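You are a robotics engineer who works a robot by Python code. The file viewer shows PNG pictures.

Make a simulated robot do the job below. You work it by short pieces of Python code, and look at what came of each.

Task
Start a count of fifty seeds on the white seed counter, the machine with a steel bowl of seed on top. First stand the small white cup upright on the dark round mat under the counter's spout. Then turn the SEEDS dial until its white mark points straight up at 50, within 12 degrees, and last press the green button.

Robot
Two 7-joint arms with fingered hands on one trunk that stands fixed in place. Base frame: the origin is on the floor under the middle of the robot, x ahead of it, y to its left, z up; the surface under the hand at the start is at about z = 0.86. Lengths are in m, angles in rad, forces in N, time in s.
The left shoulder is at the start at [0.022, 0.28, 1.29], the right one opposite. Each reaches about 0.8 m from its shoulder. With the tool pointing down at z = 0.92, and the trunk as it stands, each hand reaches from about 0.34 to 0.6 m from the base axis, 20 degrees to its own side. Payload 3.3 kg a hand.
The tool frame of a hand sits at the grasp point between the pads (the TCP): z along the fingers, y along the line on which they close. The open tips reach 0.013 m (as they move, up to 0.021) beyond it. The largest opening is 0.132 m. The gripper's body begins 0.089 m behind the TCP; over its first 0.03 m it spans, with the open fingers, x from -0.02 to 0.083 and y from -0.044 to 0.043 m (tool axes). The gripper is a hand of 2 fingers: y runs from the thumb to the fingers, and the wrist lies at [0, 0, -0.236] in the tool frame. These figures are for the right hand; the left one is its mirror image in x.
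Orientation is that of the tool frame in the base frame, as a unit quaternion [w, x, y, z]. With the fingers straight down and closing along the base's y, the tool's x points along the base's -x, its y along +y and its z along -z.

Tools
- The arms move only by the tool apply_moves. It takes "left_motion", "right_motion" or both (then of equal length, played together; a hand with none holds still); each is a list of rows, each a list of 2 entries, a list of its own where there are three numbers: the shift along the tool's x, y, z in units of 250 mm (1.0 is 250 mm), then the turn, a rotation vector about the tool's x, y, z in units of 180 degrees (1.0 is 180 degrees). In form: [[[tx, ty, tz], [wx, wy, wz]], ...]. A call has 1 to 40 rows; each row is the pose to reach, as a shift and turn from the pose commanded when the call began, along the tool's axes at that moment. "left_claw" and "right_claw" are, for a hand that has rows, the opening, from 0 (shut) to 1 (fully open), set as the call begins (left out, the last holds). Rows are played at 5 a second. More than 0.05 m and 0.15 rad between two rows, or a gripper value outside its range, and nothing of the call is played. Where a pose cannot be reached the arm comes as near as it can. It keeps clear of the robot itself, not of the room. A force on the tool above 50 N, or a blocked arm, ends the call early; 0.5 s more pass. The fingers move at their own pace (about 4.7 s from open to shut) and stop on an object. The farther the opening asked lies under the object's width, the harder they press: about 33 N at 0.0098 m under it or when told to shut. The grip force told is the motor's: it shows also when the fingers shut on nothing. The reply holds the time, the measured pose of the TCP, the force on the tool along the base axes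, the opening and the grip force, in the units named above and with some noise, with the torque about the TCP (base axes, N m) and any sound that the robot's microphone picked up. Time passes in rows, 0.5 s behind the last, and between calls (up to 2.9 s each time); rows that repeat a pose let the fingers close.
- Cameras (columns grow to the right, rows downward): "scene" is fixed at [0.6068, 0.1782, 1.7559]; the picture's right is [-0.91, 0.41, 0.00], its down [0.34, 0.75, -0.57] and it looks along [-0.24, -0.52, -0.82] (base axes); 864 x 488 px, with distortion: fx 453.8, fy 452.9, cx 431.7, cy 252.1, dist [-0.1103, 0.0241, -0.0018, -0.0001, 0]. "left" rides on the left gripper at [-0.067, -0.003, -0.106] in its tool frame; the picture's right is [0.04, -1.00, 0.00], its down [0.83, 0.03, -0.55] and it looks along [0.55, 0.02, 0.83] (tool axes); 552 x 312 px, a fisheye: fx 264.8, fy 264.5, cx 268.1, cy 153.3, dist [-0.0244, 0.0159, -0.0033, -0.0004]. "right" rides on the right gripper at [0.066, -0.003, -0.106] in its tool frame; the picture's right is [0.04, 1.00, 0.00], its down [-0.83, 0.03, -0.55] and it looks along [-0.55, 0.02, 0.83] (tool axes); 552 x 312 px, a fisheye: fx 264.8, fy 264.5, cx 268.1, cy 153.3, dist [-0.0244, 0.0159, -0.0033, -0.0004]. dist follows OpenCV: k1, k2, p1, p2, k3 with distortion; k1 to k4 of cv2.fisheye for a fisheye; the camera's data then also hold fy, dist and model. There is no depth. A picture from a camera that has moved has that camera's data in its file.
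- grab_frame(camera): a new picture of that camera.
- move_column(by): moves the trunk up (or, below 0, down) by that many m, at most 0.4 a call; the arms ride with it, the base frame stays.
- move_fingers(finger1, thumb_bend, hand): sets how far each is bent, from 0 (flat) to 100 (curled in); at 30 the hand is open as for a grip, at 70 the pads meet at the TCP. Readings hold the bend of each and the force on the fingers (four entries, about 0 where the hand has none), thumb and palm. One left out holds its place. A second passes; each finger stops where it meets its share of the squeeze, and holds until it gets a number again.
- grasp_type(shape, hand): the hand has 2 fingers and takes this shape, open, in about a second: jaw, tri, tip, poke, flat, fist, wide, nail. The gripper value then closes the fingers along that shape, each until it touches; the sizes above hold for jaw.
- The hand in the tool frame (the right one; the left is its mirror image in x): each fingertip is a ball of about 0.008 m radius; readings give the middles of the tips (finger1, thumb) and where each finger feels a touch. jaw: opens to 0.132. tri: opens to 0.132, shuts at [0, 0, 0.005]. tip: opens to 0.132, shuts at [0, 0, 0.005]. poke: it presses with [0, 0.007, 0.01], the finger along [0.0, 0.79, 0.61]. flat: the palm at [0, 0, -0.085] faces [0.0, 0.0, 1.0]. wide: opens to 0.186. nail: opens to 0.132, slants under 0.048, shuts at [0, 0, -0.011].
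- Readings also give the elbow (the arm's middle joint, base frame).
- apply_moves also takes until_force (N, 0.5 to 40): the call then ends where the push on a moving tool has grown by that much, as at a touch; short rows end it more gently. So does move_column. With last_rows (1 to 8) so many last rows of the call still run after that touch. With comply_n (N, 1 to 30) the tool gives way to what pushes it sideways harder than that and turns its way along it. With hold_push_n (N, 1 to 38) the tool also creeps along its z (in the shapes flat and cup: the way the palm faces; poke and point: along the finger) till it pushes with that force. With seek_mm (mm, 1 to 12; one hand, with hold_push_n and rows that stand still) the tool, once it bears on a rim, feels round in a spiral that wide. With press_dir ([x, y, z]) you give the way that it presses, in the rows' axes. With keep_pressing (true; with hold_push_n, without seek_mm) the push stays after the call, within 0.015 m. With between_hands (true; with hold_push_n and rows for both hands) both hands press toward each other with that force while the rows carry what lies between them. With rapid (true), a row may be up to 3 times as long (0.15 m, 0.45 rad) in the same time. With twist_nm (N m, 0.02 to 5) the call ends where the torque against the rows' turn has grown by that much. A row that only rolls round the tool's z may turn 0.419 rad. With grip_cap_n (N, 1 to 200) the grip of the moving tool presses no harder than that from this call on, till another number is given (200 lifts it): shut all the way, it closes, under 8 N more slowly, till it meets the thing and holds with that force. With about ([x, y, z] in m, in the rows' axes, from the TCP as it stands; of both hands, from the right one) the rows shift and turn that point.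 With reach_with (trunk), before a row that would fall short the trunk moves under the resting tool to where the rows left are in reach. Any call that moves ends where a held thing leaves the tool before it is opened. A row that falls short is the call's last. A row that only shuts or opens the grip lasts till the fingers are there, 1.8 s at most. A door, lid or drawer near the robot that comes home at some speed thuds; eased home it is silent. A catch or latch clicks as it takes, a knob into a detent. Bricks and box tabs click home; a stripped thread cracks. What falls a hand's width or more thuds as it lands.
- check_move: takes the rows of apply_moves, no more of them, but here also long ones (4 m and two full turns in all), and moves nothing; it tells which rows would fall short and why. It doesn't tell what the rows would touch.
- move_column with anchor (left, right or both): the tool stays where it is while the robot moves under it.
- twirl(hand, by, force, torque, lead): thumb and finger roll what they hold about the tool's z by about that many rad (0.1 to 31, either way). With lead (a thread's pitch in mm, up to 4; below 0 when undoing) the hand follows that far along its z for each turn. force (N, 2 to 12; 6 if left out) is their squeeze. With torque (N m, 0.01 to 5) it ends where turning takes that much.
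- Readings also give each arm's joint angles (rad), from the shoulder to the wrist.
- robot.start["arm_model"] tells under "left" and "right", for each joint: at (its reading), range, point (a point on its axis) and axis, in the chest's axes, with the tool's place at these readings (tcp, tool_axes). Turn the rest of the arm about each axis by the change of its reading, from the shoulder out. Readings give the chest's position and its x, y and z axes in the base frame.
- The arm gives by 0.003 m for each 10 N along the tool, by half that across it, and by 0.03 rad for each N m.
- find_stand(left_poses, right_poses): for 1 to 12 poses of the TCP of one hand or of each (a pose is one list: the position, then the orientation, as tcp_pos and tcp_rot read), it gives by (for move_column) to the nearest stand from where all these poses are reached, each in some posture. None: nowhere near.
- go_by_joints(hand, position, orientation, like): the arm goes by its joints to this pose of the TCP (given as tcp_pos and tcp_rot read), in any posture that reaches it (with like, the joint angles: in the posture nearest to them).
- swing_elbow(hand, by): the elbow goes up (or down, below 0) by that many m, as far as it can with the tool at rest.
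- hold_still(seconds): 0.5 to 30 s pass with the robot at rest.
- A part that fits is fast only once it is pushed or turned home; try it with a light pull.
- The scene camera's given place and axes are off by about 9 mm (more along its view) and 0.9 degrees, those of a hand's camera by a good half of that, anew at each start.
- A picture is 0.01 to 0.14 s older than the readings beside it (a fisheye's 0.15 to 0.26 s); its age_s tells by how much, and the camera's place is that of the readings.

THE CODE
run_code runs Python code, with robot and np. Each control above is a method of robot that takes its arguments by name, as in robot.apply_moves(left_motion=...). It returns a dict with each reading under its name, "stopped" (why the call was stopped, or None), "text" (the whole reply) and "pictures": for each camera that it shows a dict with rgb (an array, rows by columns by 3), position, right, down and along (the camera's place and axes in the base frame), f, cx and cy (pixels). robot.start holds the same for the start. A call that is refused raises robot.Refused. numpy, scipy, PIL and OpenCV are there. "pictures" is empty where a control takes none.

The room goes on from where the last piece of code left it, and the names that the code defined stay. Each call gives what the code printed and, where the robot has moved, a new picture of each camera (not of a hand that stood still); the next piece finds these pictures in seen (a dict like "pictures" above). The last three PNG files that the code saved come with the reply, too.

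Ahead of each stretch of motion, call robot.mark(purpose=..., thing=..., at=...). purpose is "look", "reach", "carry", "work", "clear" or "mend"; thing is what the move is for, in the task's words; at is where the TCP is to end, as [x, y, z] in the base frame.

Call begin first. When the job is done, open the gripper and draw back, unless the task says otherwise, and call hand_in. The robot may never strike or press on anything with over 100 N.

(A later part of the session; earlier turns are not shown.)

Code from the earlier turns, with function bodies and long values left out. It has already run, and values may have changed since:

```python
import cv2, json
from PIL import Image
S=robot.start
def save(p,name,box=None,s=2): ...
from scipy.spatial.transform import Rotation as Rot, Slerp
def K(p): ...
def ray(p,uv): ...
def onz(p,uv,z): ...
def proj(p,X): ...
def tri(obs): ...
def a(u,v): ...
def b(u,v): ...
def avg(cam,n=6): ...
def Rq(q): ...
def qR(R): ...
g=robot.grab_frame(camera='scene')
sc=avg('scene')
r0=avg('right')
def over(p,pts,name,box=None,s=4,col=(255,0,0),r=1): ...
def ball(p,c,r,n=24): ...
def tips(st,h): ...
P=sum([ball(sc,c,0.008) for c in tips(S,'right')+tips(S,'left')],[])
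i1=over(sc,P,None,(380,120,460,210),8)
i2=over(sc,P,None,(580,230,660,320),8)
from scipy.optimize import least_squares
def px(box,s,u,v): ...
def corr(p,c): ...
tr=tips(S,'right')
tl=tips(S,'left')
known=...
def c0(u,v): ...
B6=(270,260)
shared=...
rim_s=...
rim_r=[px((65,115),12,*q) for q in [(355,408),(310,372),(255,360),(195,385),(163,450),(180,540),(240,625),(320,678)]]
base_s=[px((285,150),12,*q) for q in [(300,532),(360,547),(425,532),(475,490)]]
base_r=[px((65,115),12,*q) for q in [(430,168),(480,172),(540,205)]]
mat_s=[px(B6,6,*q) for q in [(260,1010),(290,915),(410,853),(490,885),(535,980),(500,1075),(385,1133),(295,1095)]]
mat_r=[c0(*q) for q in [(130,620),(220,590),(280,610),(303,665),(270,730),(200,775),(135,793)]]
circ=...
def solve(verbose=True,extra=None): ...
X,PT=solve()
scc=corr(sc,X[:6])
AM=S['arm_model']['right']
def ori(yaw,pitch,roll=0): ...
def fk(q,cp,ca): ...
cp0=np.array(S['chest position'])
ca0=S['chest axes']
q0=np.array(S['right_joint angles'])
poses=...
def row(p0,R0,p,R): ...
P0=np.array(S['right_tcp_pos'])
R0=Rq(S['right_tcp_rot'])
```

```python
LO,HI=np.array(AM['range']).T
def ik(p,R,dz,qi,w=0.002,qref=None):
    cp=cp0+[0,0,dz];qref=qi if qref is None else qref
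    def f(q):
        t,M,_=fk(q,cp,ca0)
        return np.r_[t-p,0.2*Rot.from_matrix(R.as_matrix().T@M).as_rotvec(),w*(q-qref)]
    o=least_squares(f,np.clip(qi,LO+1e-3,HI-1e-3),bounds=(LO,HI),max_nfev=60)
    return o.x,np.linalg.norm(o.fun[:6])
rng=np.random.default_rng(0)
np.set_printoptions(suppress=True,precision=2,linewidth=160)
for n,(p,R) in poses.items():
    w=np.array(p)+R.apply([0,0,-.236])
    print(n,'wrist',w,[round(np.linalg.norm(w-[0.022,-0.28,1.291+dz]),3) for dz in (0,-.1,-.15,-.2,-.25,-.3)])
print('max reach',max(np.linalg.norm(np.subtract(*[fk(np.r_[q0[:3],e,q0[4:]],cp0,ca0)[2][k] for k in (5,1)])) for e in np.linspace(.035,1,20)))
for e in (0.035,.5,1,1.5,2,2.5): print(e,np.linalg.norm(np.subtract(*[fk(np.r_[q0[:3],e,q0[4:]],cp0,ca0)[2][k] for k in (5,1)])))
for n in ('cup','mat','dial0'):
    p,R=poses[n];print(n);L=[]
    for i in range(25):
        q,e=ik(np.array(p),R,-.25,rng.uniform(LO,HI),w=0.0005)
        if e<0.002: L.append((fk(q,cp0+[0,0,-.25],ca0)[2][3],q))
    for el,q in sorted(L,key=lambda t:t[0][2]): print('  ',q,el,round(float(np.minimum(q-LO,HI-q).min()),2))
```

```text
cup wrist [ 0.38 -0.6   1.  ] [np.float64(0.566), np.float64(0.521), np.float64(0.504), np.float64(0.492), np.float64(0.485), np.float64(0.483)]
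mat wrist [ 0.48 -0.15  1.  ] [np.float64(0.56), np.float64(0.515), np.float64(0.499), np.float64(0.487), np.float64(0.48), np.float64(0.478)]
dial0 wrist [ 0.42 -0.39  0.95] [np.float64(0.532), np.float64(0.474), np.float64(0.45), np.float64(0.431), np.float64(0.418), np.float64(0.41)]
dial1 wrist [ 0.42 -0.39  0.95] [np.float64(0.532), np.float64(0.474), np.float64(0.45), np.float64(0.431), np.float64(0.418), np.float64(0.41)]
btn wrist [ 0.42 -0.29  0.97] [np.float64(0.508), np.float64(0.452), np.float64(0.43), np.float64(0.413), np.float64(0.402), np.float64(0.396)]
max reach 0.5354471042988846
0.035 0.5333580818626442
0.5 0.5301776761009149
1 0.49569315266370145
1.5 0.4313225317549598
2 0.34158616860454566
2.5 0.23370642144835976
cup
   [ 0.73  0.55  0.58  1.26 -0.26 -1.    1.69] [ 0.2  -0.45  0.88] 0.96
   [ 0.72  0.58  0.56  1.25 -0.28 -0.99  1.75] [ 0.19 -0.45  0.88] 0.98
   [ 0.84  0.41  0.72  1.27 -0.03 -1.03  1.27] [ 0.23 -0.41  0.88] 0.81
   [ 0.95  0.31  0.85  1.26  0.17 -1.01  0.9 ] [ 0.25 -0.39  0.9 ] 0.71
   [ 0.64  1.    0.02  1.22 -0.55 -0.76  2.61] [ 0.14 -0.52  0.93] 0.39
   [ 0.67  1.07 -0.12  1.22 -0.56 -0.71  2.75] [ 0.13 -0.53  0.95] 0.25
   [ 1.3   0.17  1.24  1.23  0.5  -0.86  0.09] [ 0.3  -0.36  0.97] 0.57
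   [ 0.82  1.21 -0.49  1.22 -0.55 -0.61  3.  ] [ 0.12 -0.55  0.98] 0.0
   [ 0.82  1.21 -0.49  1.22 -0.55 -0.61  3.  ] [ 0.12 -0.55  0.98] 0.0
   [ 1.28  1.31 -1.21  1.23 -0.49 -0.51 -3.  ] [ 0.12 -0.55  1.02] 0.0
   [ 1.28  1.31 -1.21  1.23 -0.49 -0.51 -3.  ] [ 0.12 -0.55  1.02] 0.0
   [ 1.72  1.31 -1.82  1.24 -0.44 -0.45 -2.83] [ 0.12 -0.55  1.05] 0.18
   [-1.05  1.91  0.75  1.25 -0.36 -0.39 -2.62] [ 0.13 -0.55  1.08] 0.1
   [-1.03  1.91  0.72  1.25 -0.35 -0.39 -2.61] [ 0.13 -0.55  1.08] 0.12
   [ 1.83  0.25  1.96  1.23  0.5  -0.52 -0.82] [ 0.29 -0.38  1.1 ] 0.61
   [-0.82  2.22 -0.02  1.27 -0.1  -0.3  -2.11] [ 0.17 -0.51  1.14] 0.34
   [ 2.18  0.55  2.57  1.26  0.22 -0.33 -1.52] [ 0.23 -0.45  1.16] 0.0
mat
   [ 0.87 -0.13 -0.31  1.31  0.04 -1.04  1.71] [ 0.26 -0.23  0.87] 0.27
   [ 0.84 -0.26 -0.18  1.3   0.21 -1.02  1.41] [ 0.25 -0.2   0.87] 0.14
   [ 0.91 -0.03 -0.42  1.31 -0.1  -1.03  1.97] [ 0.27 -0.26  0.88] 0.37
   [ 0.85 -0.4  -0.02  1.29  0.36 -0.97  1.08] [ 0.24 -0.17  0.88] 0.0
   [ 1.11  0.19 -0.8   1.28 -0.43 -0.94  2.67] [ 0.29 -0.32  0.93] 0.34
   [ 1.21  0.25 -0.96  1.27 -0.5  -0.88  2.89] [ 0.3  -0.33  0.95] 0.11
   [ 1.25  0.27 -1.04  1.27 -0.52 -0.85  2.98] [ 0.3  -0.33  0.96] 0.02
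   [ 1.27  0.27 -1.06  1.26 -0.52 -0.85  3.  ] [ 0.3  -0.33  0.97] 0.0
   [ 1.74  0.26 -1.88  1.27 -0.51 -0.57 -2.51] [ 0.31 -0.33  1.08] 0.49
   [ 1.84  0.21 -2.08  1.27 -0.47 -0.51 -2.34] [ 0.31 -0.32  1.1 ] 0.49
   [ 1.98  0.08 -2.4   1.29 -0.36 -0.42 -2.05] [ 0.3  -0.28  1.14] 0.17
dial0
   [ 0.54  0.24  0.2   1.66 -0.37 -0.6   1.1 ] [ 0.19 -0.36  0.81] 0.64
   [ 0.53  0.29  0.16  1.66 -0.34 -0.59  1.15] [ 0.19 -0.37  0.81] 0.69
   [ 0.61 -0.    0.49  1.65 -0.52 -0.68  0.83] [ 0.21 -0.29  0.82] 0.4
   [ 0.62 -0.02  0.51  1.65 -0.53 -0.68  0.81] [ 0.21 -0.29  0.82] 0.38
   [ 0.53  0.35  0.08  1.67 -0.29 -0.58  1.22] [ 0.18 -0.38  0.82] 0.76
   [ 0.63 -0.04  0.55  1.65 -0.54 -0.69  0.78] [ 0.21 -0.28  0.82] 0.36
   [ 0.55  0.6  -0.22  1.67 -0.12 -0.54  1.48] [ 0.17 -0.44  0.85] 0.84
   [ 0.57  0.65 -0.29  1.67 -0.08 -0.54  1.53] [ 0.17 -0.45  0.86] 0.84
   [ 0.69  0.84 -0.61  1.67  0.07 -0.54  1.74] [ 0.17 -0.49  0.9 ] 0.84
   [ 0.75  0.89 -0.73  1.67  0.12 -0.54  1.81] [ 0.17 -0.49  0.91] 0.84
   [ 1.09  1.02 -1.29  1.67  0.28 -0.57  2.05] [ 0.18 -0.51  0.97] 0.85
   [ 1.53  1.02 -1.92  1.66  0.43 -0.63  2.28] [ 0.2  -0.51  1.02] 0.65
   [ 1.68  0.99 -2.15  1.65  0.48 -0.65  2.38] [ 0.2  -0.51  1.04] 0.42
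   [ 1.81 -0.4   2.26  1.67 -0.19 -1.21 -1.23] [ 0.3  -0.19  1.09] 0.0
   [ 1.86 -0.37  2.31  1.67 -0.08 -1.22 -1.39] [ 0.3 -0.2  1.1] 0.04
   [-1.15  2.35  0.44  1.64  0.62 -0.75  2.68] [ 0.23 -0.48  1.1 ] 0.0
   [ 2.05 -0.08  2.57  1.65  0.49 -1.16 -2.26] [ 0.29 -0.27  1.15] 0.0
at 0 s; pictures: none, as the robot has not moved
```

```python
np.set_printoptions(suppress=True,precision=3,linewidth=160)
DZ=-0.20
poses['mat']=([0.6896,-0.1006,0.899],ori(2,25))
poses['dial0']=([0.652,-0.385,0.95],ori(0,0,-70));poses['dial1']=([0.652,-0.385,0.95],ori(0,0,20))
for dz in (-.15,-.18,-.2,-.22):
    print(dz,[robot.find_stand(right_poses=[list(np.array(p)-[0,0,dz])+qR(R)])['text'] for p,R in poses.values()])
Rc=ori(-35,25);cup=np.array([0.5552,-0.7276,0.898]);pre=cup+Rc.apply([0,0,-0.085])
qp,e=ik(pre,Rc,DZ,np.array([0.7,0.6,0.5,1.5,-0.25,-1.,1.7]));print(pre,qp,e)
for s in np.linspace(0,1,11):
    t,M,J=fk(q0+s*(qp-q0),cp0,ca0);print(round(s,1),t,M[:,2],'elbow',J[3],'wrist',J[5])
print('sponge',[onz(scc,a(*q),0.889) for q in [(963,766),(1042,880),(965,935),(888,815)]])
print('green machine base',[onz(scc,q,0.875) for q in [(283,120),(268,81),(175,148)]], 'brush',onz(scc,(219,146),0.89))
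```

```text
-0.15 ['by: -0.1', 'by: -0.2', 'by: 0.0', 'by: 0.0', 'by: 0.0']
-0.18 ['by: -0.1', 'by: -0.1', 'by: 0.0', 'by: 0.0', 'by: 0.0']
-0.2 ['by: -0.1', 'by: -0.1', 'by: 0.0', 'by: 0.0', 'by: 0.0']
-0.22 ['by: -0.1', 'by: -0.1', 'by: 0.0', 'by: 0.0', 'by: 0.0']
[ 0.492 -0.683  0.934] [ 0.541  0.37   0.801  1.693 -0.426 -1.188  1.728] 2.8887827640503105e-05
0.0 [ 0.38  -0.416  1.145] [ 0.003 -0.    -1.   ] elbow [ 0.162 -0.435  1.497] wrist [ 0.379 -0.416  1.382]
0.1 [ 0.432 -0.432  1.172] [ 0.306  0.095 -0.947] elbow [ 0.125 -0.484  1.474] wrist [ 0.36  -0.455  1.396]
0.2 [ 0.477 -0.456  1.215] [ 0.586  0.146 -0.797] elbow [ 0.092 -0.523  1.438] wrist [ 0.339 -0.491  1.403]
0.3 [ 0.509 -0.492  1.266] [ 0.807  0.133 -0.576] elbow [ 0.066 -0.552  1.39 ] wrist [ 0.318 -0.523  1.402]
0.4 [ 0.522 -0.54   1.314] [ 0.942  0.048 -0.331] elbow [ 0.05  -0.568  1.334] wrist [ 0.299 -0.551  1.392]
0.5 [ 0.518 -0.597  1.347] [ 0.988 -0.099 -0.118] elbow [ 0.047 -0.571  1.275] wrist [ 0.284 -0.574  1.375]
0.6 [ 0.502 -0.656  1.354] [ 0.96  -0.281  0.014] elbow [ 0.055 -0.561  1.216] wrist [ 0.275 -0.59   1.351]
0.7 [ 0.483 -0.705  1.331] [ 0.889 -0.456  0.035] elbow [ 0.075 -0.538  1.163] wrist [ 0.273 -0.597  1.323]
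0.8 [ 0.472 -0.733  1.279] [ 0.814 -0.578 -0.055] elbow [ 0.104 -0.503  1.12 ] wrist [ 0.28  -0.596  1.292]
0.9 [ 0.475 -0.728  1.208] [ 0.762 -0.607 -0.224] elbow [ 0.138 -0.458  1.09 ] wrist [ 0.294 -0.584  1.261]
1.0 [ 0.492 -0.683  1.134] [ 0.742 -0.52  -0.423] elbow [ 0.173 -0.404  1.074] wrist [ 0.317 -0.561  1.234]
sponge [array([ 0.509, -0.101,  0.889]), array([ 0.492, -0.012,  0.889]), array([ 0.55 , -0.001,  0.889]), array([ 0.566, -0.09 ,  0.889])]
green machine base [array([ 0.576, -1.032,  0.875]), array([ 0.579, -1.261,  0.875]), array([ 0.906, -1.049,  0.875])] brush [ 0.776 -0.977  0.89 ]
at 0 s; pictures: scene
```

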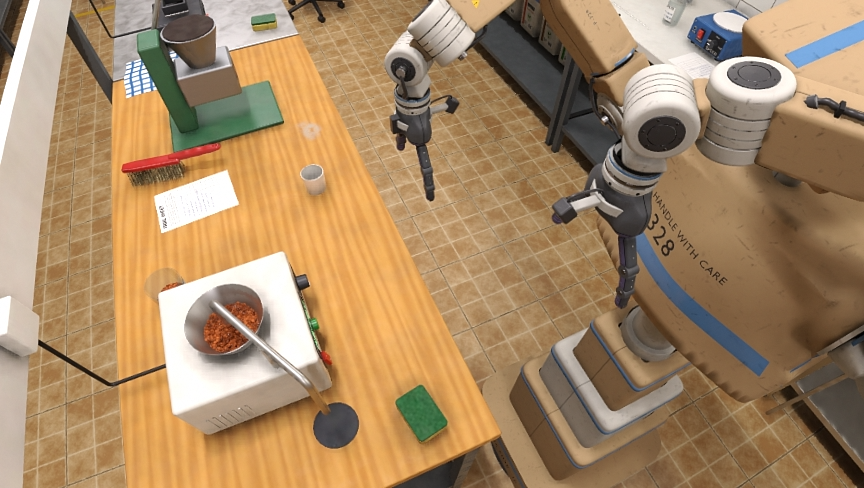

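```python
def fs(p,R,dz): return robot.find_stand(right_poses=[[float(v) for v in np.array(p)-[0,0,dz]]+qR(R)])['text'][4:]
for n,yaw in (('cup',-38),('mat',2),('mat',10)):
    p=poses[n][0]
    for pit in (10,15,20,25):
        R=ori(yaw,pit);w=np.array(p)+R.apply([0,0,-.236])
        print(n,yaw,pit,[(dz,fs(p,R,dz),round(float(np.linalg.norm(w-[0.022,-0.28,1.291+dz])),3)) for dz in (-.16,-.2,-.23,-.26,-.3)])
```

```text
cup -38 10 [(-0.16, '-0.2', 0.502), (-0.2, '-0.2', 0.488), (-0.23, '-0.1', 0.48), (-0.26, '-0.1', 0.473), (-0.3, '0.0', 0.467)]
cup -38 15 [(-0.16, '-0.2', 0.499), (-0.2, '-0.1', 0.487), (-0.23, '-0.1', 0.479), (-0.26, '-0.1', 0.474), (-0.3, '0.0', 0.469)]
cup -38 20 [(-0.16, '-0.2', 0.499), (-0.2, '-0.1', 0.488), (-0.23, '-0.1', 0.482), (-0.26, '0.0', 0.477), (-0.3, '0.0', 0.475)]
cup -38 25 [(-0.16, '-0.1', 0.501), (-0.2, '-0.1', 0.491), (-0.23, '-0.1', 0.487), (-0.26, '0.0', 0.484), (-0.3, '0.0', 0.482)]
mat 2 10 [(-0.16, '-0.2', 0.505), (-0.2, '-0.2', 0.492), (-0.23, '-0.1', 0.483), (-0.26, '-0.1', 0.477), (-0.3, '0.0', 0.471)]
mat 2 15 [(-0.16, '-0.2', 0.502), (-0.2, '-0.1', 0.49), (-0.23, '-0.1', 0.483), (-0.26, '-0.1', 0.477), (-0.3, '0.0', 0.473)]
mat 2 20 [(-0.16, '-0.2', 0.501), (-0.2, '-0.1', 0.491), (-0.23, '-0.1', 0.485), (-0.26, '0.0', 0.481), (-0.3, '0.0', 0.478)]
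mat 2 25 [(-0.16, '-0.1', 0.503), (-0.2, '-0.1', 0.494), (-0.23, '-0.1', 0.489), (-0.26, '0.0', 0.486), (-0.3, '0.0', 0.485)]
mat 10 10 [(-0.16, '-0.2', 0.498), (-0.2, '-0.2', 0.484), (-0.23, '-0.1', 0.476), (-0.26, '-0.1', 0.469), (-0.3, '0.0', 0.463)]
mat 10 15 [(-0.16, '-0.2', 0.495), (-0.2, '-0.1', 0.483), (-0.23, '-0.1', 0.475), (-0.26, '-0.1', 0.47), (-0.3, '0.0', 0.466)]
mat 10 20 [(-0.16, '-0.2', 0.494), (-0.2, '-0.1', 0.484), (-0.23, '-0.1', 0.478), (-0.26, '0.0', 0.474), (-0.3, '0.0', 0.471)]
mat 10 25 [(-0.16, '-0.1', 0.497), (-0.2, '-0.1', 0.487), (-0.23, '-0.1', 0.483), (-0.26, '0.0', 0.48), (-0.3, '0.0', 0.479)]
at 0 s; pictures: scene
```

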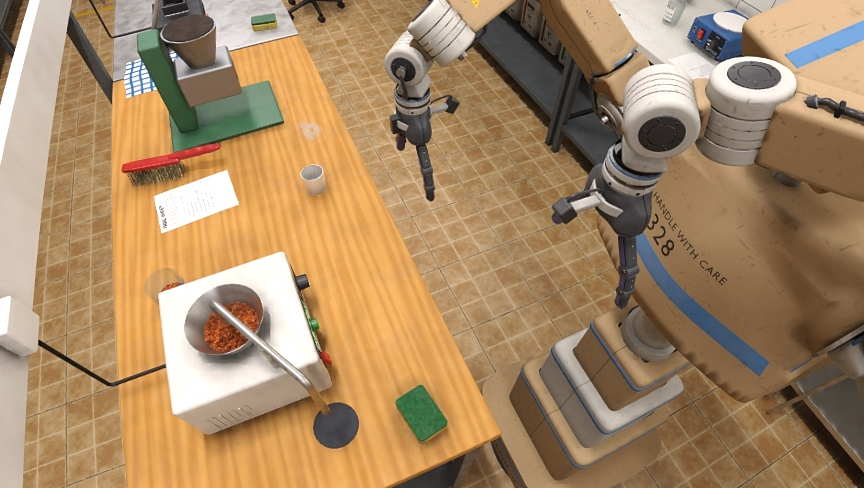

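```python
def pathinfo(qe):
    T=np.array([fk(q0+s*(qe-q0),cp0,ca0)[0] for s in np.linspace(0,1,21)])
    d=T[-1]-T[0];t=np.clip((T-T[0])@d/(d@d),0,1)
    return round(float(np.linalg.norm(T-T[0]-np.outer(t,d),axis=1).max()),3),round(float(np.linalg.norm(np.diff(T,axis=0),axis=1).sum()),3),round(float(T[:,2].min()),3)
for pit,back,up in ((25,.085,0),(22,.085,.02),(20,.085,.03)):
    R=ori(-35,pit);p=cup+R.apply([0,0,-back])+[0,0,up];print(pit,p)
    for seed in ([1.2,0.1,1.3,1.6,0.4,-1.1,0.3],[0.8,0.1,1.0,1.6,0.0,-1.2,1.0],[0.54,0.37,0.8,1.69,-0.43,-1.19,1.73],[0.4,0.7,0.4,1.6,-0.6,-1.0,2.2],[0.4,1.,0.0,1.6,-0.7,-0.8,2.6]):
        q,e=ik(p,R,DZ,np.array(seed));print('  ',q,round(e,4),pathinfo(q),fk(q,cp0+[0,0,DZ],ca0)[2][3])
```

```text
25 [ 0.492 -0.683  0.934]
   [ 1.04   0.03   1.085  1.682  0.555 -1.152  0.211] 0.0 (0.479, 1.401, 1.134) [ 0.278 -0.314  0.954]
   [ 0.74   0.165  0.906  1.708  0.065 -1.223  1.   ] 0.0 (0.332, 0.973, 1.134) [ 0.225 -0.35   0.892]
   [ 0.54   0.371  0.801  1.693 -0.428 -1.188  1.731] 0.0 (0.222, 0.674, 1.134) [ 0.173 -0.404  0.874]
   [ 0.374  0.636  0.633  1.669 -0.683 -1.076  2.318] 0.0 (0.143, 0.487, 1.134) [ 0.124 -0.466  0.89 ]
   [ 0.206  0.967  0.395  1.664 -0.719 -0.914  2.823] 0.0 (0.088, 0.375, 1.134) [ 0.079 -0.526  0.943]
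22 [ 0.491 -0.682  0.95 ]
   [ 1.071  0.001  1.131  1.727  0.481 -1.152  0.213] 0.0 (0.47, 1.391, 1.145) [ 0.283 -0.306  0.96 ]
   [ 0.766  0.135  0.945  1.745  0.021 -1.207  0.985] 0.0 (0.325, 0.967, 1.145) [ 0.231 -0.342  0.896]
   [ 0.54   0.36   0.813  1.73  -0.437 -1.165  1.731] 0.0 (0.212, 0.656, 1.145) [ 0.173 -0.402  0.873]
   [ 0.352  0.64   0.634  1.712 -0.65  -1.054  2.315] 0.0 (0.136, 0.472, 1.145) [ 0.119 -0.467  0.889]
   [ 0.174  0.957  0.426  1.71  -0.663 -0.917  2.784] 0.0 (0.089, 0.374, 1.145) [ 0.074 -0.525  0.94 ]
20 [ 0.49  -0.682  0.957]
   [ 1.1   -0.024  1.185  1.752  0.407 -1.146  0.215] 0.0 (0.469, 1.393, 1.145) [ 0.286 -0.299  0.967]
   [ 0.784  0.11   0.983  1.765 -0.022 -1.188  0.975] 0.0 (0.323, 0.966, 1.145) [ 0.235 -0.335  0.898]
   [ 0.531  0.353  0.819  1.751 -0.438 -1.138  1.731] 0.0 (0.207, 0.644, 1.145) [ 0.172 -0.4    0.87 ]
   [ 0.326  0.643  0.63   1.737 -0.607 -1.03   2.305] 0.0 (0.133, 0.465, 1.145) [ 0.114 -0.468  0.887]
   [ 0.145  0.948  0.439  1.737 -0.603 -0.913  2.745] 0.0 (0.092, 0.377, 1.145) [ 0.069 -0.524  0.936]
at 0 s; pictures: none, as the robot has not moved
```

```python
def show(r,h='right'):
    global ST; ST=r
    print('stopped:',r['stopped'],'| t',r['clock'])
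    for k in ('tcp_pos','tcp_rot','contact_force','torque','width','grasp_force','finger forces','fingertips','joint angles','elbow'): print(' ',k,r.get(h+'_'+k))
    print('  chest',r.get('chest position'),r.get('chest axes'),'left',r.get('left_tcp_pos'))
    for l in r['text'].splitlines():
        if not l.startswith(('left_','chest','clock','trunk travel')+tuple(h+'_'+k for k in ('tcp_pos','tcp_rot','contact_force','torque','width','grasp_force','finger forces','fingertips','joint angles','elbow'))): print('  >',l)
Rp=ori(-35,22);pp=np.array([0.491,-0.682,0.95])
qp,e=ik(pp,Rp,DZ,np.array([0.38,0.6,0.66,1.71,-0.63,-1.07,2.2]));print(qp,pathinfo(qp))
robot.mark(purpose='reach',thing='small white cup',at=[0.555,-0.728,0.898])
r=robot.go_by_joints(hand='right',position=(pp-[0,0,DZ]).tolist(),orientation=qR(Rp),like=qp.tolist())
show(r)
```

```text
[ 0.386  0.585  0.669  1.714 -0.626 -1.079  2.217] (0.147, 0.498, 1.145)
stopped: None | t 4.4
  tcp_pos [0.4914, -0.6832, 1.1475]
  tcp_rot [0.167, 0.791, -0.249, 0.533]
  contact_force [-0.2, -0.2, 0.2]
  torque [0.04, 0.01, 0.03]
  width 0.1318
  grasp_force 0.0
  finger forces [0.0, 0.0, 0.0, 0.0, 0.0, 0.0]
  fingertips [[-0.0004, 0.0739, 0.0051], [-0.0001, -0.074, 0.0049]]
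  joint angles [0.988, 0.024, 1.063, 1.744, 0.405, -1.185, 0.386]
  elbow [0.2726, -0.3148, 1.1381]
  chest [0.0062, -0.0024, 1.2907] [[0.9999, 0.0001, -0.0108], [0.0, 1.0, 0.0021], [0.0108, -0.0021, 0.9999]] left [0.2786, -0.0501, 1.2725]
  > right_shape: jaw
  > right_bend: [30.0, 30.0]
at 4 s; pictures: scene, right
```

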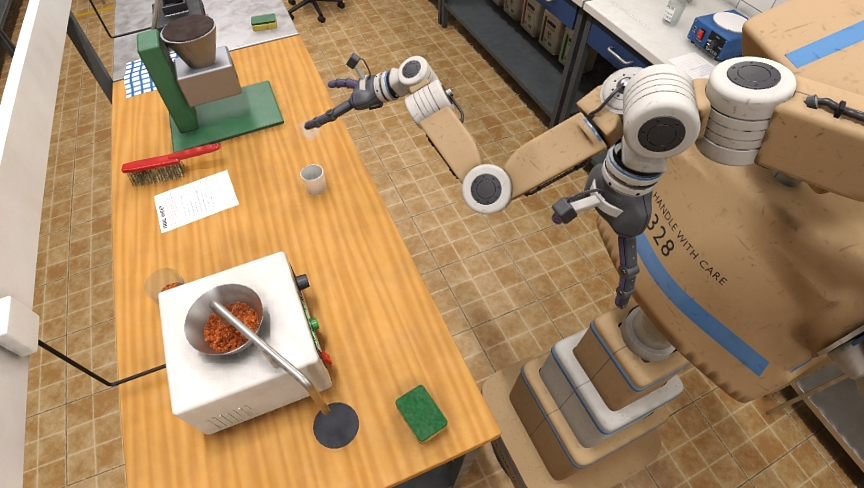

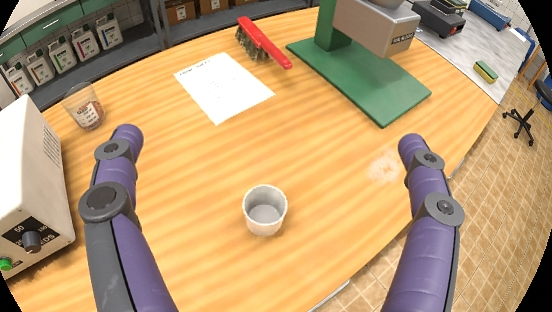

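```python
r1=avg('right');s1=avg('scene');ST1=ST
r1c=corr(r1,X[6:12])
def ring(c,r,n=24,ax=2):
    t=np.linspace(0,2*np.pi,n,endpoint=False);o=np.zeros((n,3));i,j=[k for k in range(3) if k!=ax];o[:,i]=np.cos(t);o[:,j]=np.sin(t);return list(np.array(c)+r*o)
zt,cx,cy,h,rr,rb,mx,my,mr=X[12:21]
over(r1c,ring([cx,cy,zt+h],rr)+ring([cx,cy,zt],rb),'a.png',(230,175,300,245),12,r=2)
over(r1c,[PT['dial'],PT['green'],PT['topR']],'b.png',(0,190,90,290),10,r=3)
s1c=corr(s1,X[:6])
over(s1c,sum([ball(s1c,c,0.008) for c in tips(ST,'right')],[]),'c.png',(290,45,440,145),8)
def interp(keys,n=None,step=0.03,astep=0.12,ease=True):
    # keys: list of (pos,Rot); smooth curve through them
    from scipy.interpolate import PchipInterpolator
    P=np.array([k[0] for k in keys],float);Rs=Rot.concatenate([k[1] for k in keys])
    d=[max(np.linalg.norm(P[i+1]-P[i])/step,(Rs[i].inv()*Rs[i+1]).magnitude()/astep,1e-3) for i in range(len(P)-1)]
    s=np.r_[0,np.cumsum(d)]
    n=n or int(np.ceil(s[-1]*(1.25 if ease else 1)))
    u=np.arange(1,n+1)/n
    if ease: u=0.5*u+0.5*(3*u**2-2*u**3)
    ss=np.clip(u*s[-1],0,s[-1]);f=PchipInterpolator(s,P);sl=Slerp(s,Rs)
    return [(f(t),sl(t)) for t in ss]
def rows(p0,R0,path): return [row(np.array(p0),R0,p,R) for p,R in path]
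def cur(): return np.array(ST['right_tcp_pos']),Rq(ST['right_tcp_rot'])
p_,R_=cur();U=np.array([0,0,-DZ])
K_=[(cup,ori(-35,22)),([0.55,-0.68,0.945],ori(-32,22)),([0.55,-0.5,0.95],ori(-20,22)),([0.555,-0.3,0.95],ori(-5,22)),([0.575,-0.17,0.94],ori(2,22)),([0.62,-0.115,0.915],ori(2,22)),([0.69,-0.1,0.912],ori(2,22)),([0.69,-0.1,0.898],ori(2,22)),([0.61,-0.11,0.93],ori(2,22)),([0.58,-0.25,0.95],ori(0,11,-35)),([0.6,-0.385,0.95],ori(0,0,-70)),([0.655,-0.385,0.95],ori(0,0,-70)),([0.655,-0.385,0.95],ori(0,0,20)),([0.61,-0.385,0.95],ori(0,0,20)),([0.61,-0.29,0.935],ori(0,5,20)),([0.65,-0.29,0.932],ori(0,5,20))]
print(robot.check_move(right_motion=rows(p_,R_,[(np.array(p)+U,R) for p,R in K_]))['text'])
```

```text
every row is in reach
right fingertips at the last pose, as now bent (base frame): [[0.653, -0.359, 1.108], [0.658, -0.22, 1.159]]
at 4 s; pictures: scene, a.png, b.png, c.png
```

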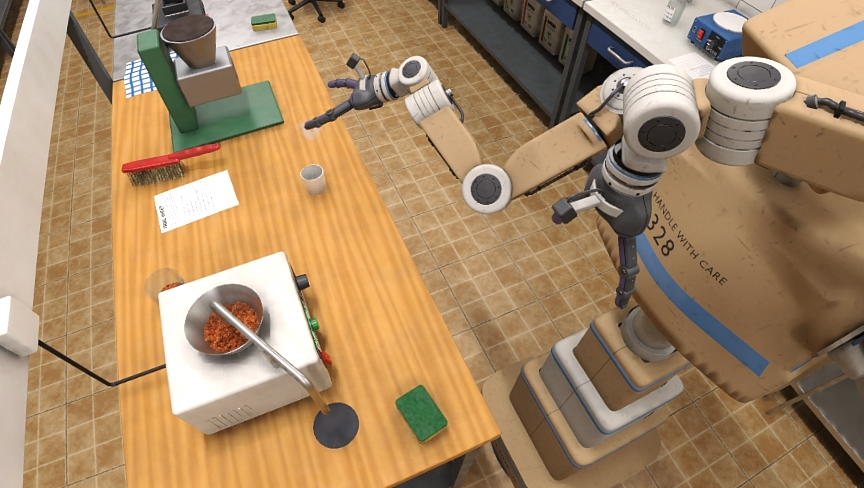

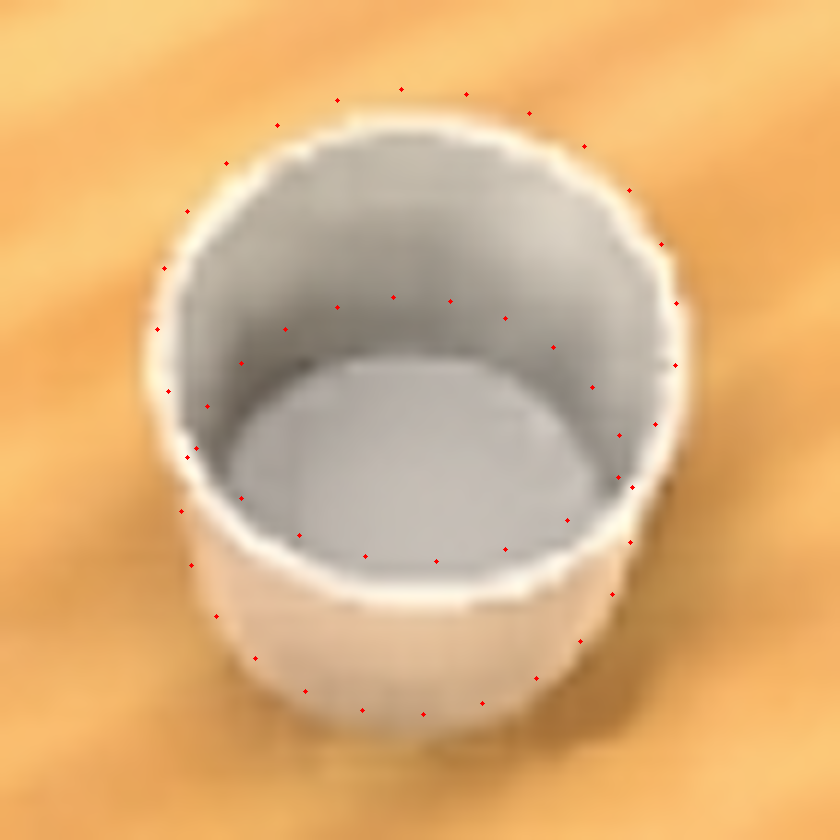

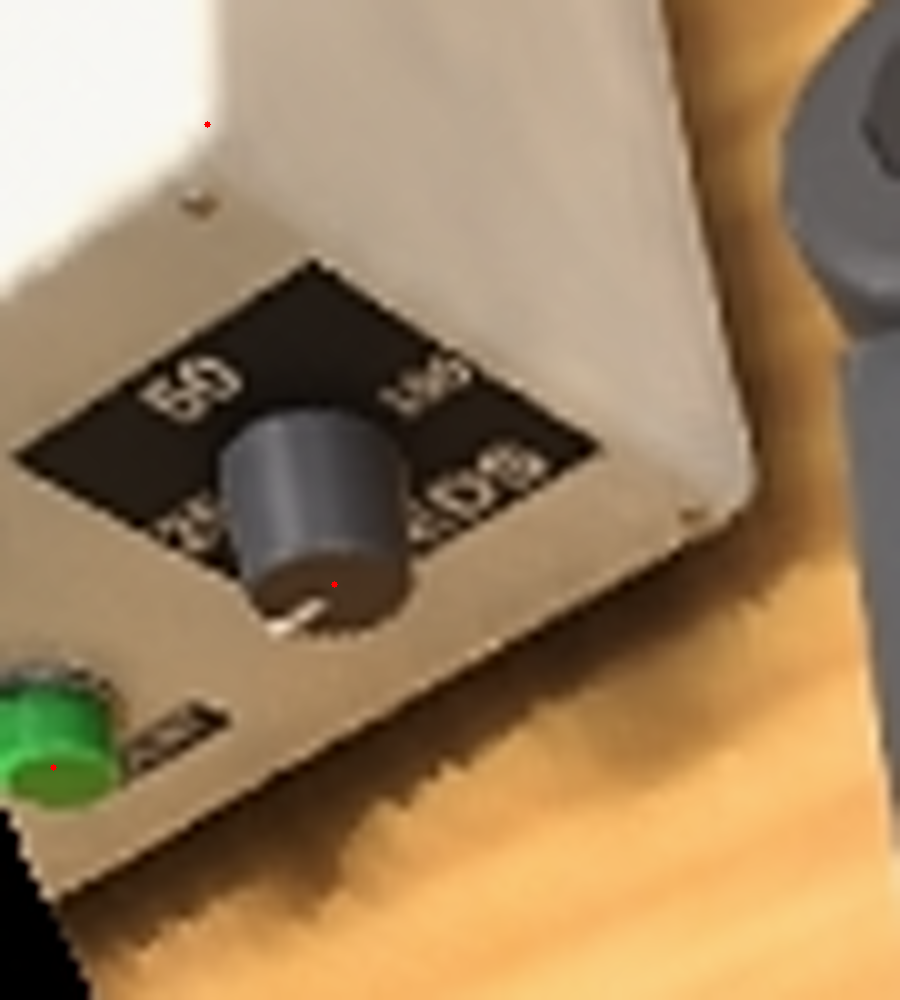

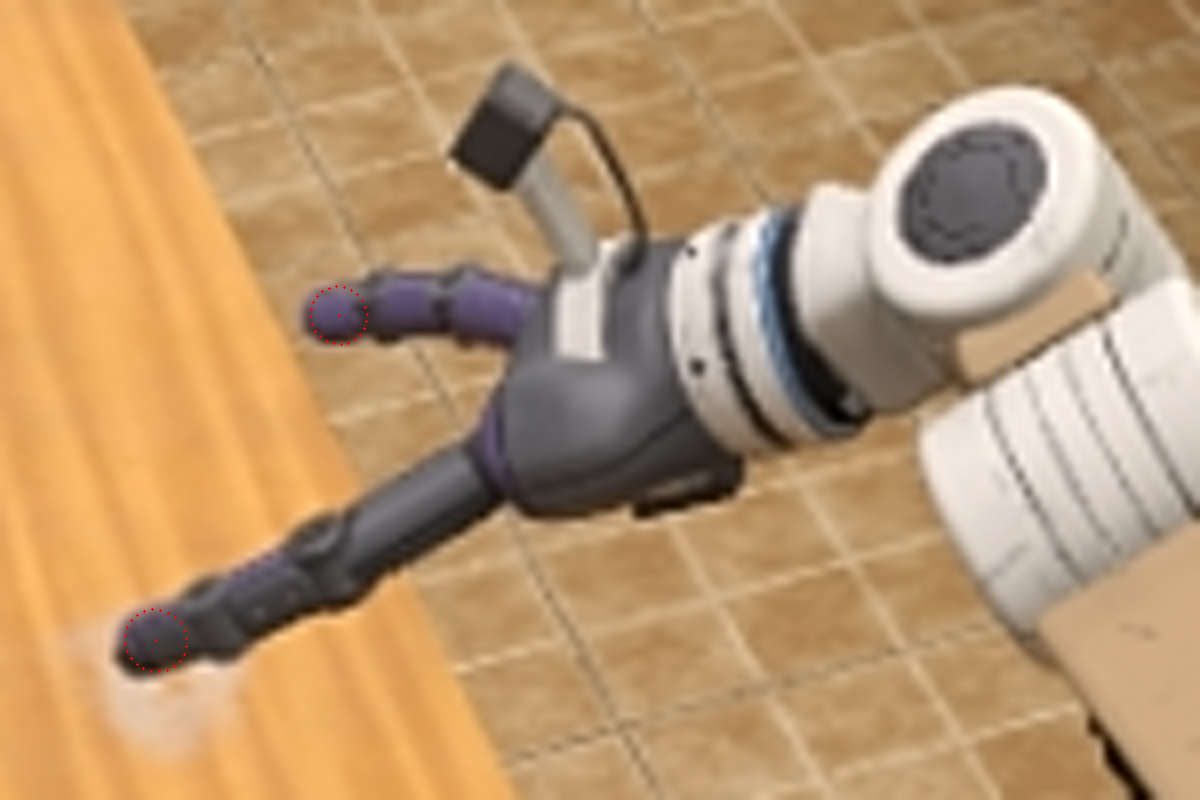

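```python
circ['rim'].append(('r',r1,[px((230,175),12,*q) for q in [(160,350),(225,200),(410,121),(600,195),(680,360),(620,520),(420,595),(235,530)]]))
circ['base'].append(('r',r1,[px((230,175),12,*q) for q in [(215,630),(290,705),(410,738),(530,700),(600,625)]]))
shared['dial'].append(('r',r1,px((0,190),10,330,591),0.7));shared['green'].append(('r',r1,px((0,190),10,61,781),0.7));shared['topR'].append(('r',r1,px((0,190),10,220,145),1.2))
for n,q1,q0_ in [('pTL',(12,458),(957,333)),('pTR',(313,259),(1318,334)),('pBR',(604,443),(1315,589))]:
    shared[n]=[('r',r1,px((0,190),10,*q1),0.6),('r',r0,c0(*q0_),0.6)]
t1=tips(ST1,'right')
known+= [('s',s1,t1[0],px((290,45),8,334,316),0.7),('s',s1,t1[1],px((290,45),8,150,644),0.7)]
X,PT=solve()
r=robot.move_column(by=DZ);show(r)
```

```text
cost 18.571667535000735 120 max 3.6406343872791256
scene [-0.0035 -0.0068 -0.0036 -0.0014 -0.0017 -0.0081] 
hand [-0.0017  0.0001  0.004   0.0054  0.0014  0.0028] [0.0009 0.0008 0.001  0.0028 0.0022 0.0029]
zt,cx,cy,h,rr,rb,mx,my,mr [ 0.8605  0.5522 -0.7255  0.0603  0.0289  0.0272  0.6883 -0.1013  0.0438] 
 [0.0019 0.0009 0.001  0.002  0.0003 0.0012 0.0021 0.0014 0.0006]
corner [0.4015 0.0413 0.8594] [0.0022 0.0025 0.0024]
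green [ 0.6557 -0.2904  0.9309] [0.0017 0.0013 0.002 ]
dial [ 0.6459 -0.3854  0.9498] [0.0014 0.001  0.0017]
topR [ 0.6707 -0.4293  1.0148] [0.002  0.0014 0.0021]
topL [ 0.67   -0.1763  1.0131] [0.0028 0.0027 0.004 ]
pTL [ 0.6706 -0.3479  0.985 ] [0.0022 0.0014 0.0022]
pTR [ 0.6706 -0.4216  0.9853] [0.002  0.0011 0.0021]
pBR [ 0.6701 -0.4221  0.9136] [0.0023 0.0012 0.0028]
stopped: None | t 7.4
  tcp_pos [0.4921, -0.683, 0.9482]
  tcp_rot [0.168, 0.792, -0.25, 0.532]
  contact_force [-0.9, 0.9, -0.5]
  torque [0.04, -0.01, -0.02]
  width 0.1318
  grasp_force 0.0
  finger forces [0.0, 0.0, 0.0, 0.0, 0.0, 0.0]
  fingertips [[-0.0004, 0.0739, 0.0051], [-0.0001, -0.074, 0.0049]]
  joint angles [1.012, 0.037, 1.049, 1.791, 0.393, -1.234, 0.419]
  elbow [0.2809, -0.315, 0.9296]
  chest [0.0161, -0.0019, 1.0897] [[0.9976, 0.0001, -0.0686], [0.0, 1.0, 0.002], [0.0686, -0.002, 0.9976]] left [0.279, -0.0504, 1.0722]
  > right_shape: jaw
  > right_bend: [30.0, 30.0]
at 7 s; pictures: scene, right, left
```

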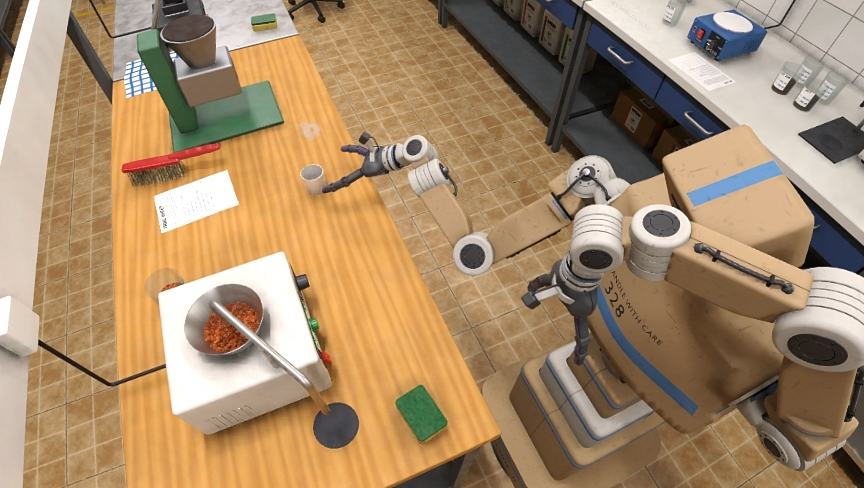

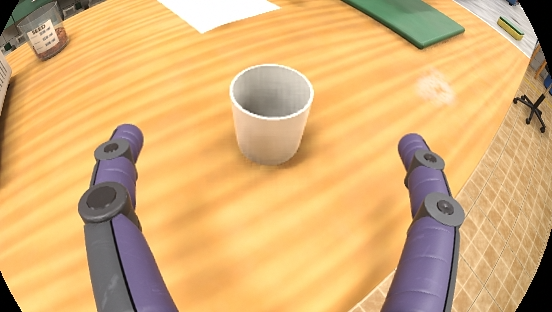

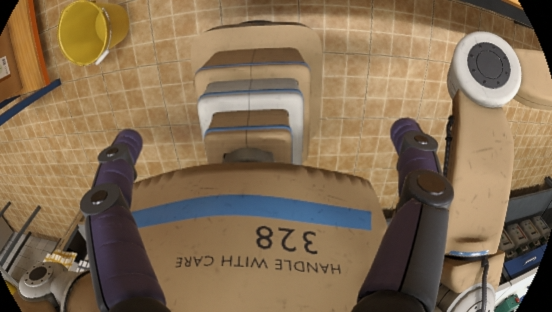

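```python
r2=avg('right');r2c=corr(r2,X[6:12])
zt,cx,cy,h,rr,rb,mx,my,mr=X[12:21]
over(r2c,ring([cx,cy,zt+h],rr)+ring([cx,cy,zt],rb),'a.png',(215,55,335,175),8,r=2)
p_,R_=cur()
print(robot.check_move(right_motion=rows(p_,R_,[(np.array(p),R) for p,R in K_]))['text'])
```

```text
every row is in reach
right fingertips at the last pose, as now bent (base frame): [[0.652, -0.359, 0.908], [0.656, -0.219, 0.958]]
at 7 s; pictures: scene, a.png
```

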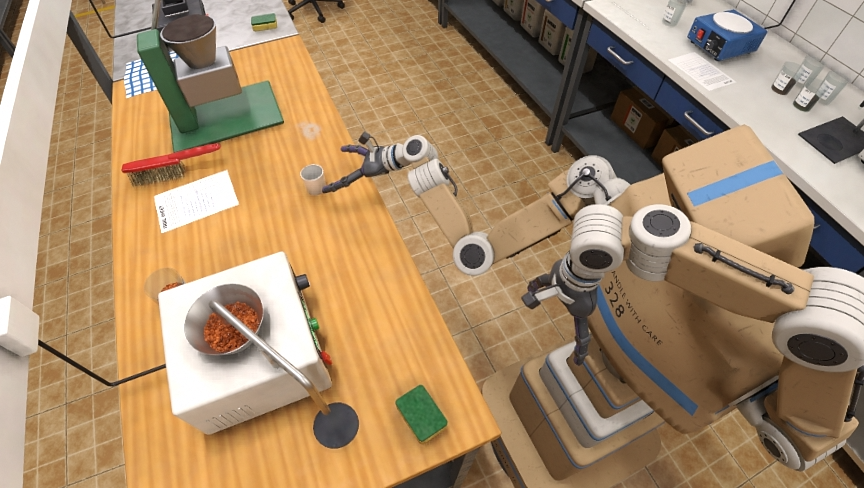

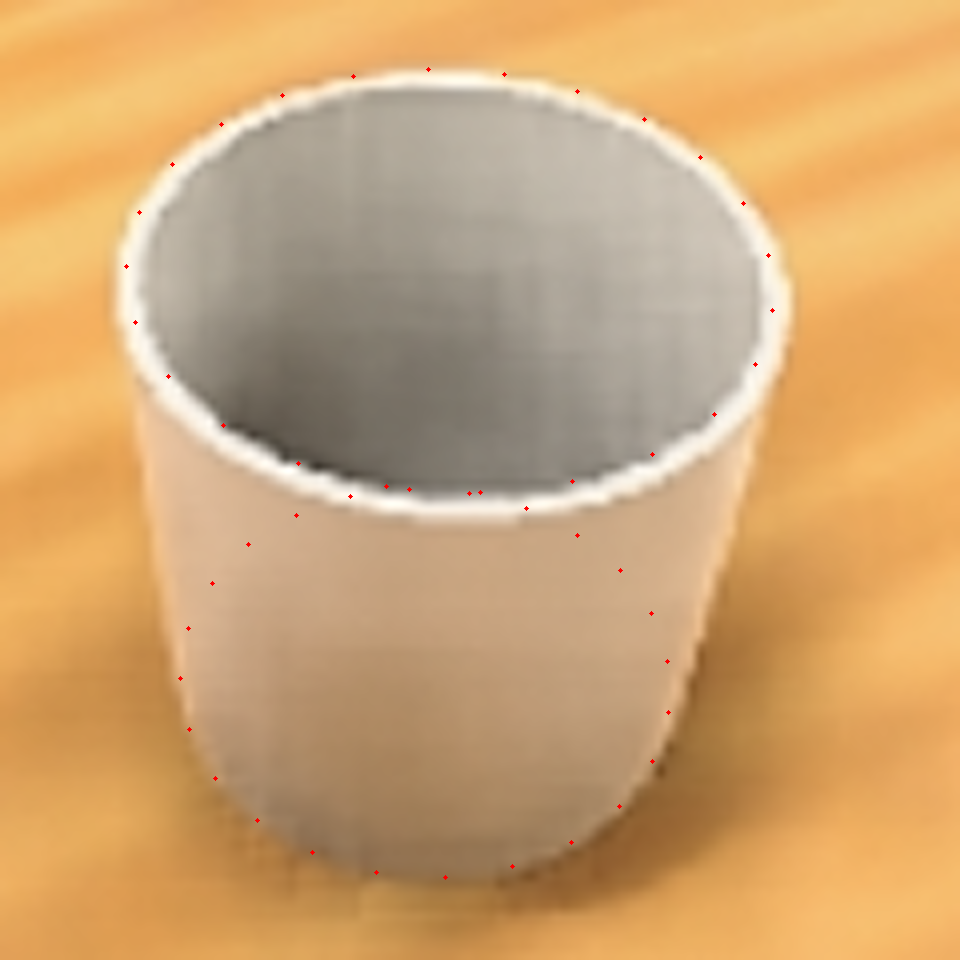

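```python
circ['rim'].append(('r',r2,[px((215,55),8,*q) for q in [(128,280),(205,140),(435,79),(690,155),(777,300),(710,425),(460,508),(220,433)]]))
circ['base'].append(('r',r2,[px((215,55),8,*q) for q in [(215,785),(310,860),(445,885),(575,850),(650,772)]]))
X,PT=solve();zt,cx,cy,h,rr,rb,mx,my,mr=X[12:21]
def go(keys,n=None,hold=0,step=0.03,astep=0.12,ease=True,base=None,**kw):
    p_,R_=base or cur()
    path=interp([(p_,R_)]+[(np.array(p,float),R) for p,R in keys],n,step,astep,ease)
    path+= [path[-1]]*hold
    r=robot.apply_moves(right_motion=rows(p_,R_,path),**kw);show(r);return r
Rg=ori(-35,22);G=np.array([cx,cy,zt+0.036])-Rg.apply([0,0,0.002]);print(G)
robot.mark(purpose='reach',thing='small white cup',at=G.tolist())
r=go([(G,Rg)],n=8,right_claw=0.58)
if r['stopped'] is None and np.linalg.norm(np.array(r['right_tcp_pos'])-G)<0.004:
    r=robot.apply_moves(right_motion=[[[0,0,0],[0,0,0]]]*2,right_claw=0.0,grip_cap_n=10);show(r)
```

```text
cost 20.715223176583596 133 max 3.6301348186805593
scene [-0.0041 -0.0077 -0.0049 -0.0028 -0.0011 -0.008 ] 
hand [-0.0018 -0.0004  0.0038  0.0045  0.0023  0.0036] [0.0008 0.0007 0.001  0.0025 0.0018 0.0025]
zt,cx,cy,h,rr,rb,mx,my,mr [ 0.8601  0.5525 -0.7259  0.0596  0.0292  0.0278  0.6891 -0.1006  0.0439] 
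 [0.0017 0.0008 0.0007 0.0015 0.0002 0.0008 0.0019 0.0012 0.0006]
corner [0.4018 0.0424 0.8591] [0.0021 0.0023 0.0023]
green [ 0.6564 -0.29    0.9306] [0.0016 0.0012 0.0019]
dial [ 0.6465 -0.3852  0.9495] [0.0013 0.0009 0.0016]
topR [ 0.6713 -0.4292  1.0146] [0.0019 0.0014 0.002 ]
topL [ 0.6705 -0.1758  1.0132] [0.0027 0.0026 0.004 ]
pTL [ 0.6715 -0.3475  0.9845] [0.002  0.0014 0.002 ]
pTR [ 0.6714 -0.4214  0.9849] [0.0019 0.0011 0.002 ]
pBR [ 0.6708 -0.4219  0.913 ] [0.0021 0.0011 0.0026]
[ 0.551  -0.7248  0.8969]
stopped: None | t 10.1
  tcp_pos [0.5504, -0.725, 0.8975]
  tcp_rot [0.167, 0.79, -0.249, 0.534]
  contact_force [0.3, -0.3, 0.2]
  torque [0.0, -0.02, -0.02]
  width 0.0768
  grasp_force 0.0
  finger forces [0.0, 0.0, 0.0, 0.0, 0.0, 0.1]
  fingertips [[0.0002, 0.0465, 0.0049], [-0.0008, -0.0472, 0.005]]
  joint angles [1.127, 0.115, 1.272, 1.365, 0.131, -0.92, 0.449]
  elbow [0.2851, -0.3417, 0.9579]
  chest [0.0165, -0.0022, 1.0896] [[0.9976, 0.0002, -0.0689], [0.0, 1.0, 0.0023], [0.0689, -0.0023, 0.9976]] left [0.2792, -0.0496, 1.0731]
  > right_shape: jaw
  > right_bend: [47.0, 47.0]
  > right joints allow a turn about the tool's z of: [4.363, -6.283]
stopped: None | t 11.8
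  tcp_pos [0.5505, -0.7251, 0.8972]
  tcp_rot [0.167, 0.79, -0.249, 0.534]
  contact_force [-0.4, -0.2, 0.5]
  torque [0.04, -0.01, 0.0]
  width 0.0518
  grasp_force 9.1
  finger forces [9.1, 0.1, 0.1, 0.0, 8.9, 0.1]
  fingertips [[0.0001, 0.0331, 0.0048], [-0.0001, -0.0341, 0.0044]]
  joint angles [1.127, 0.115, 1.274, 1.365, 0.129, -0.92, 0.449]
  elbow [0.2851, -0.3417, 0.9579]
  chest [0.0165, -0.0022, 1.0896] [[0.9976, 0.0002, -0.0689], [0.0, 1.0, 0.0023], [0.0689, -0.0023, 0.9976]] left [0.2792, -0.0497, 1.073]
  > right_mean force: [0.02, -0.14, -0.13]
  > right_shape: jaw
  > right_bend: [55.0, 54.0]
  > right_touch: [[-0.0003, 0.0277, 0.0037], [0.0005, -0.0276, 0.0026]]
  > right joints allow a turn about the tool's z of: [4.363, -6.283]
at 12 s; pictures: scene, right
```

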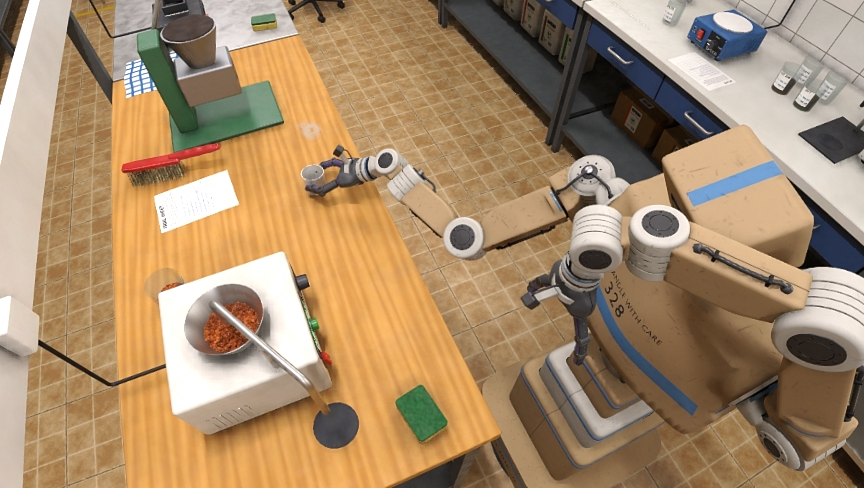

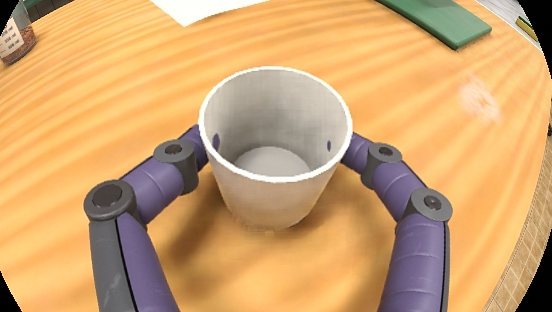

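```python
r3=avg('right');ST3=ST
def onplane(p,uv,P,n):
    o,d=ray(p,uv);return o+d*((np.array(P)-o)@n)/(d@n)
p_,R_=cur();r3c=corr(r3,X[6:12])
for q in [(175,150),(108,199),(384,152),(433,202),(84,205),(453,208)]:
    print(q,R_.inv().apply(onplane(r3c,q,p_+R_.apply([0.008,0,0]),R_.apply([1,0,0]))-p_))
keys=[([0.55,-0.715,0.922],ori(-34.5,22)),([0.548,-0.66,0.945],ori(-31,22)),([0.548,-0.5,0.948],ori(-20,22)),([0.555,-0.3,0.948],ori(-7,22)),([0.572,-0.18,0.943],ori(-1,22)),([0.605,-0.118,0.932],ori(0,22))]
path=interp([(p_,R_)]+[(np.array(p),R) for p,R in keys],step=0.036)
c=robot.check_move(right_motion=rows(p_,R_,path))['text'];print(len(path),c)
if c.startswith('every row'):
    robot.mark(purpose='carry',thing='small white cup',at=[0.687,-0.1006,0.899])
    r=go(keys,step=0.036)
```

```text
(175, 150) [ 0.008  -0.0398 -0.0173]
(108, 199) [ 0.008  -0.0554 -0.0478]
(384, 152) [ 0.008   0.0465 -0.0136]
(433, 202) [ 0.008   0.055  -0.0453]
(84, 205) [ 0.008  -0.0636 -0.0521]
(453, 208) [ 0.008   0.0627 -0.0491]
23 every row is in reach
right fingertips at the last pose, as now bent (base frame): [[0.61, -0.151, 0.93], [0.609, -0.083, 0.93]]
stopped: None | t 16.9
  tcp_pos [0.6048, -0.1183, 0.9306]
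  tcp_rot [0.003, 0.828, -0.002, 0.56]
  contact_force [-0.9, -0.2, -0.2]
  torque [0.0, -0.01, -0.03]
  width 0.0518
  grasp_force 9.7
  finger forces [9.1, 0.0, 0.0, 0.0, 8.9, 0.0]
  fingertips [[0.0001, 0.0331, 0.0048], [-0.0001, -0.0341, 0.0044]]
  joint angles [0.993, 0.195, -1.185, 1.733, 1.0, -1.365, 1.766]
  elbow [0.274, -0.3116, 0.9219]
  chest [0.0176, -0.0014, 1.0891] [[0.9976, 0.0, -0.0688], [0.0, 1.0, 0.0008], [0.0688, -0.0008, 0.9976]] left [0.2792, -0.0494, 1.0729]
  > right_shape: jaw
  > right_bend: [55.0, 54.0]
  > right_touch: [[0.0001, 0.0281, 0.0045], [-0.0004, -0.0273, 0.0031]]
  > right joints allow a turn about the tool's z of: [1.571, -6.283]
at 17 s; pictures: scene, right
```

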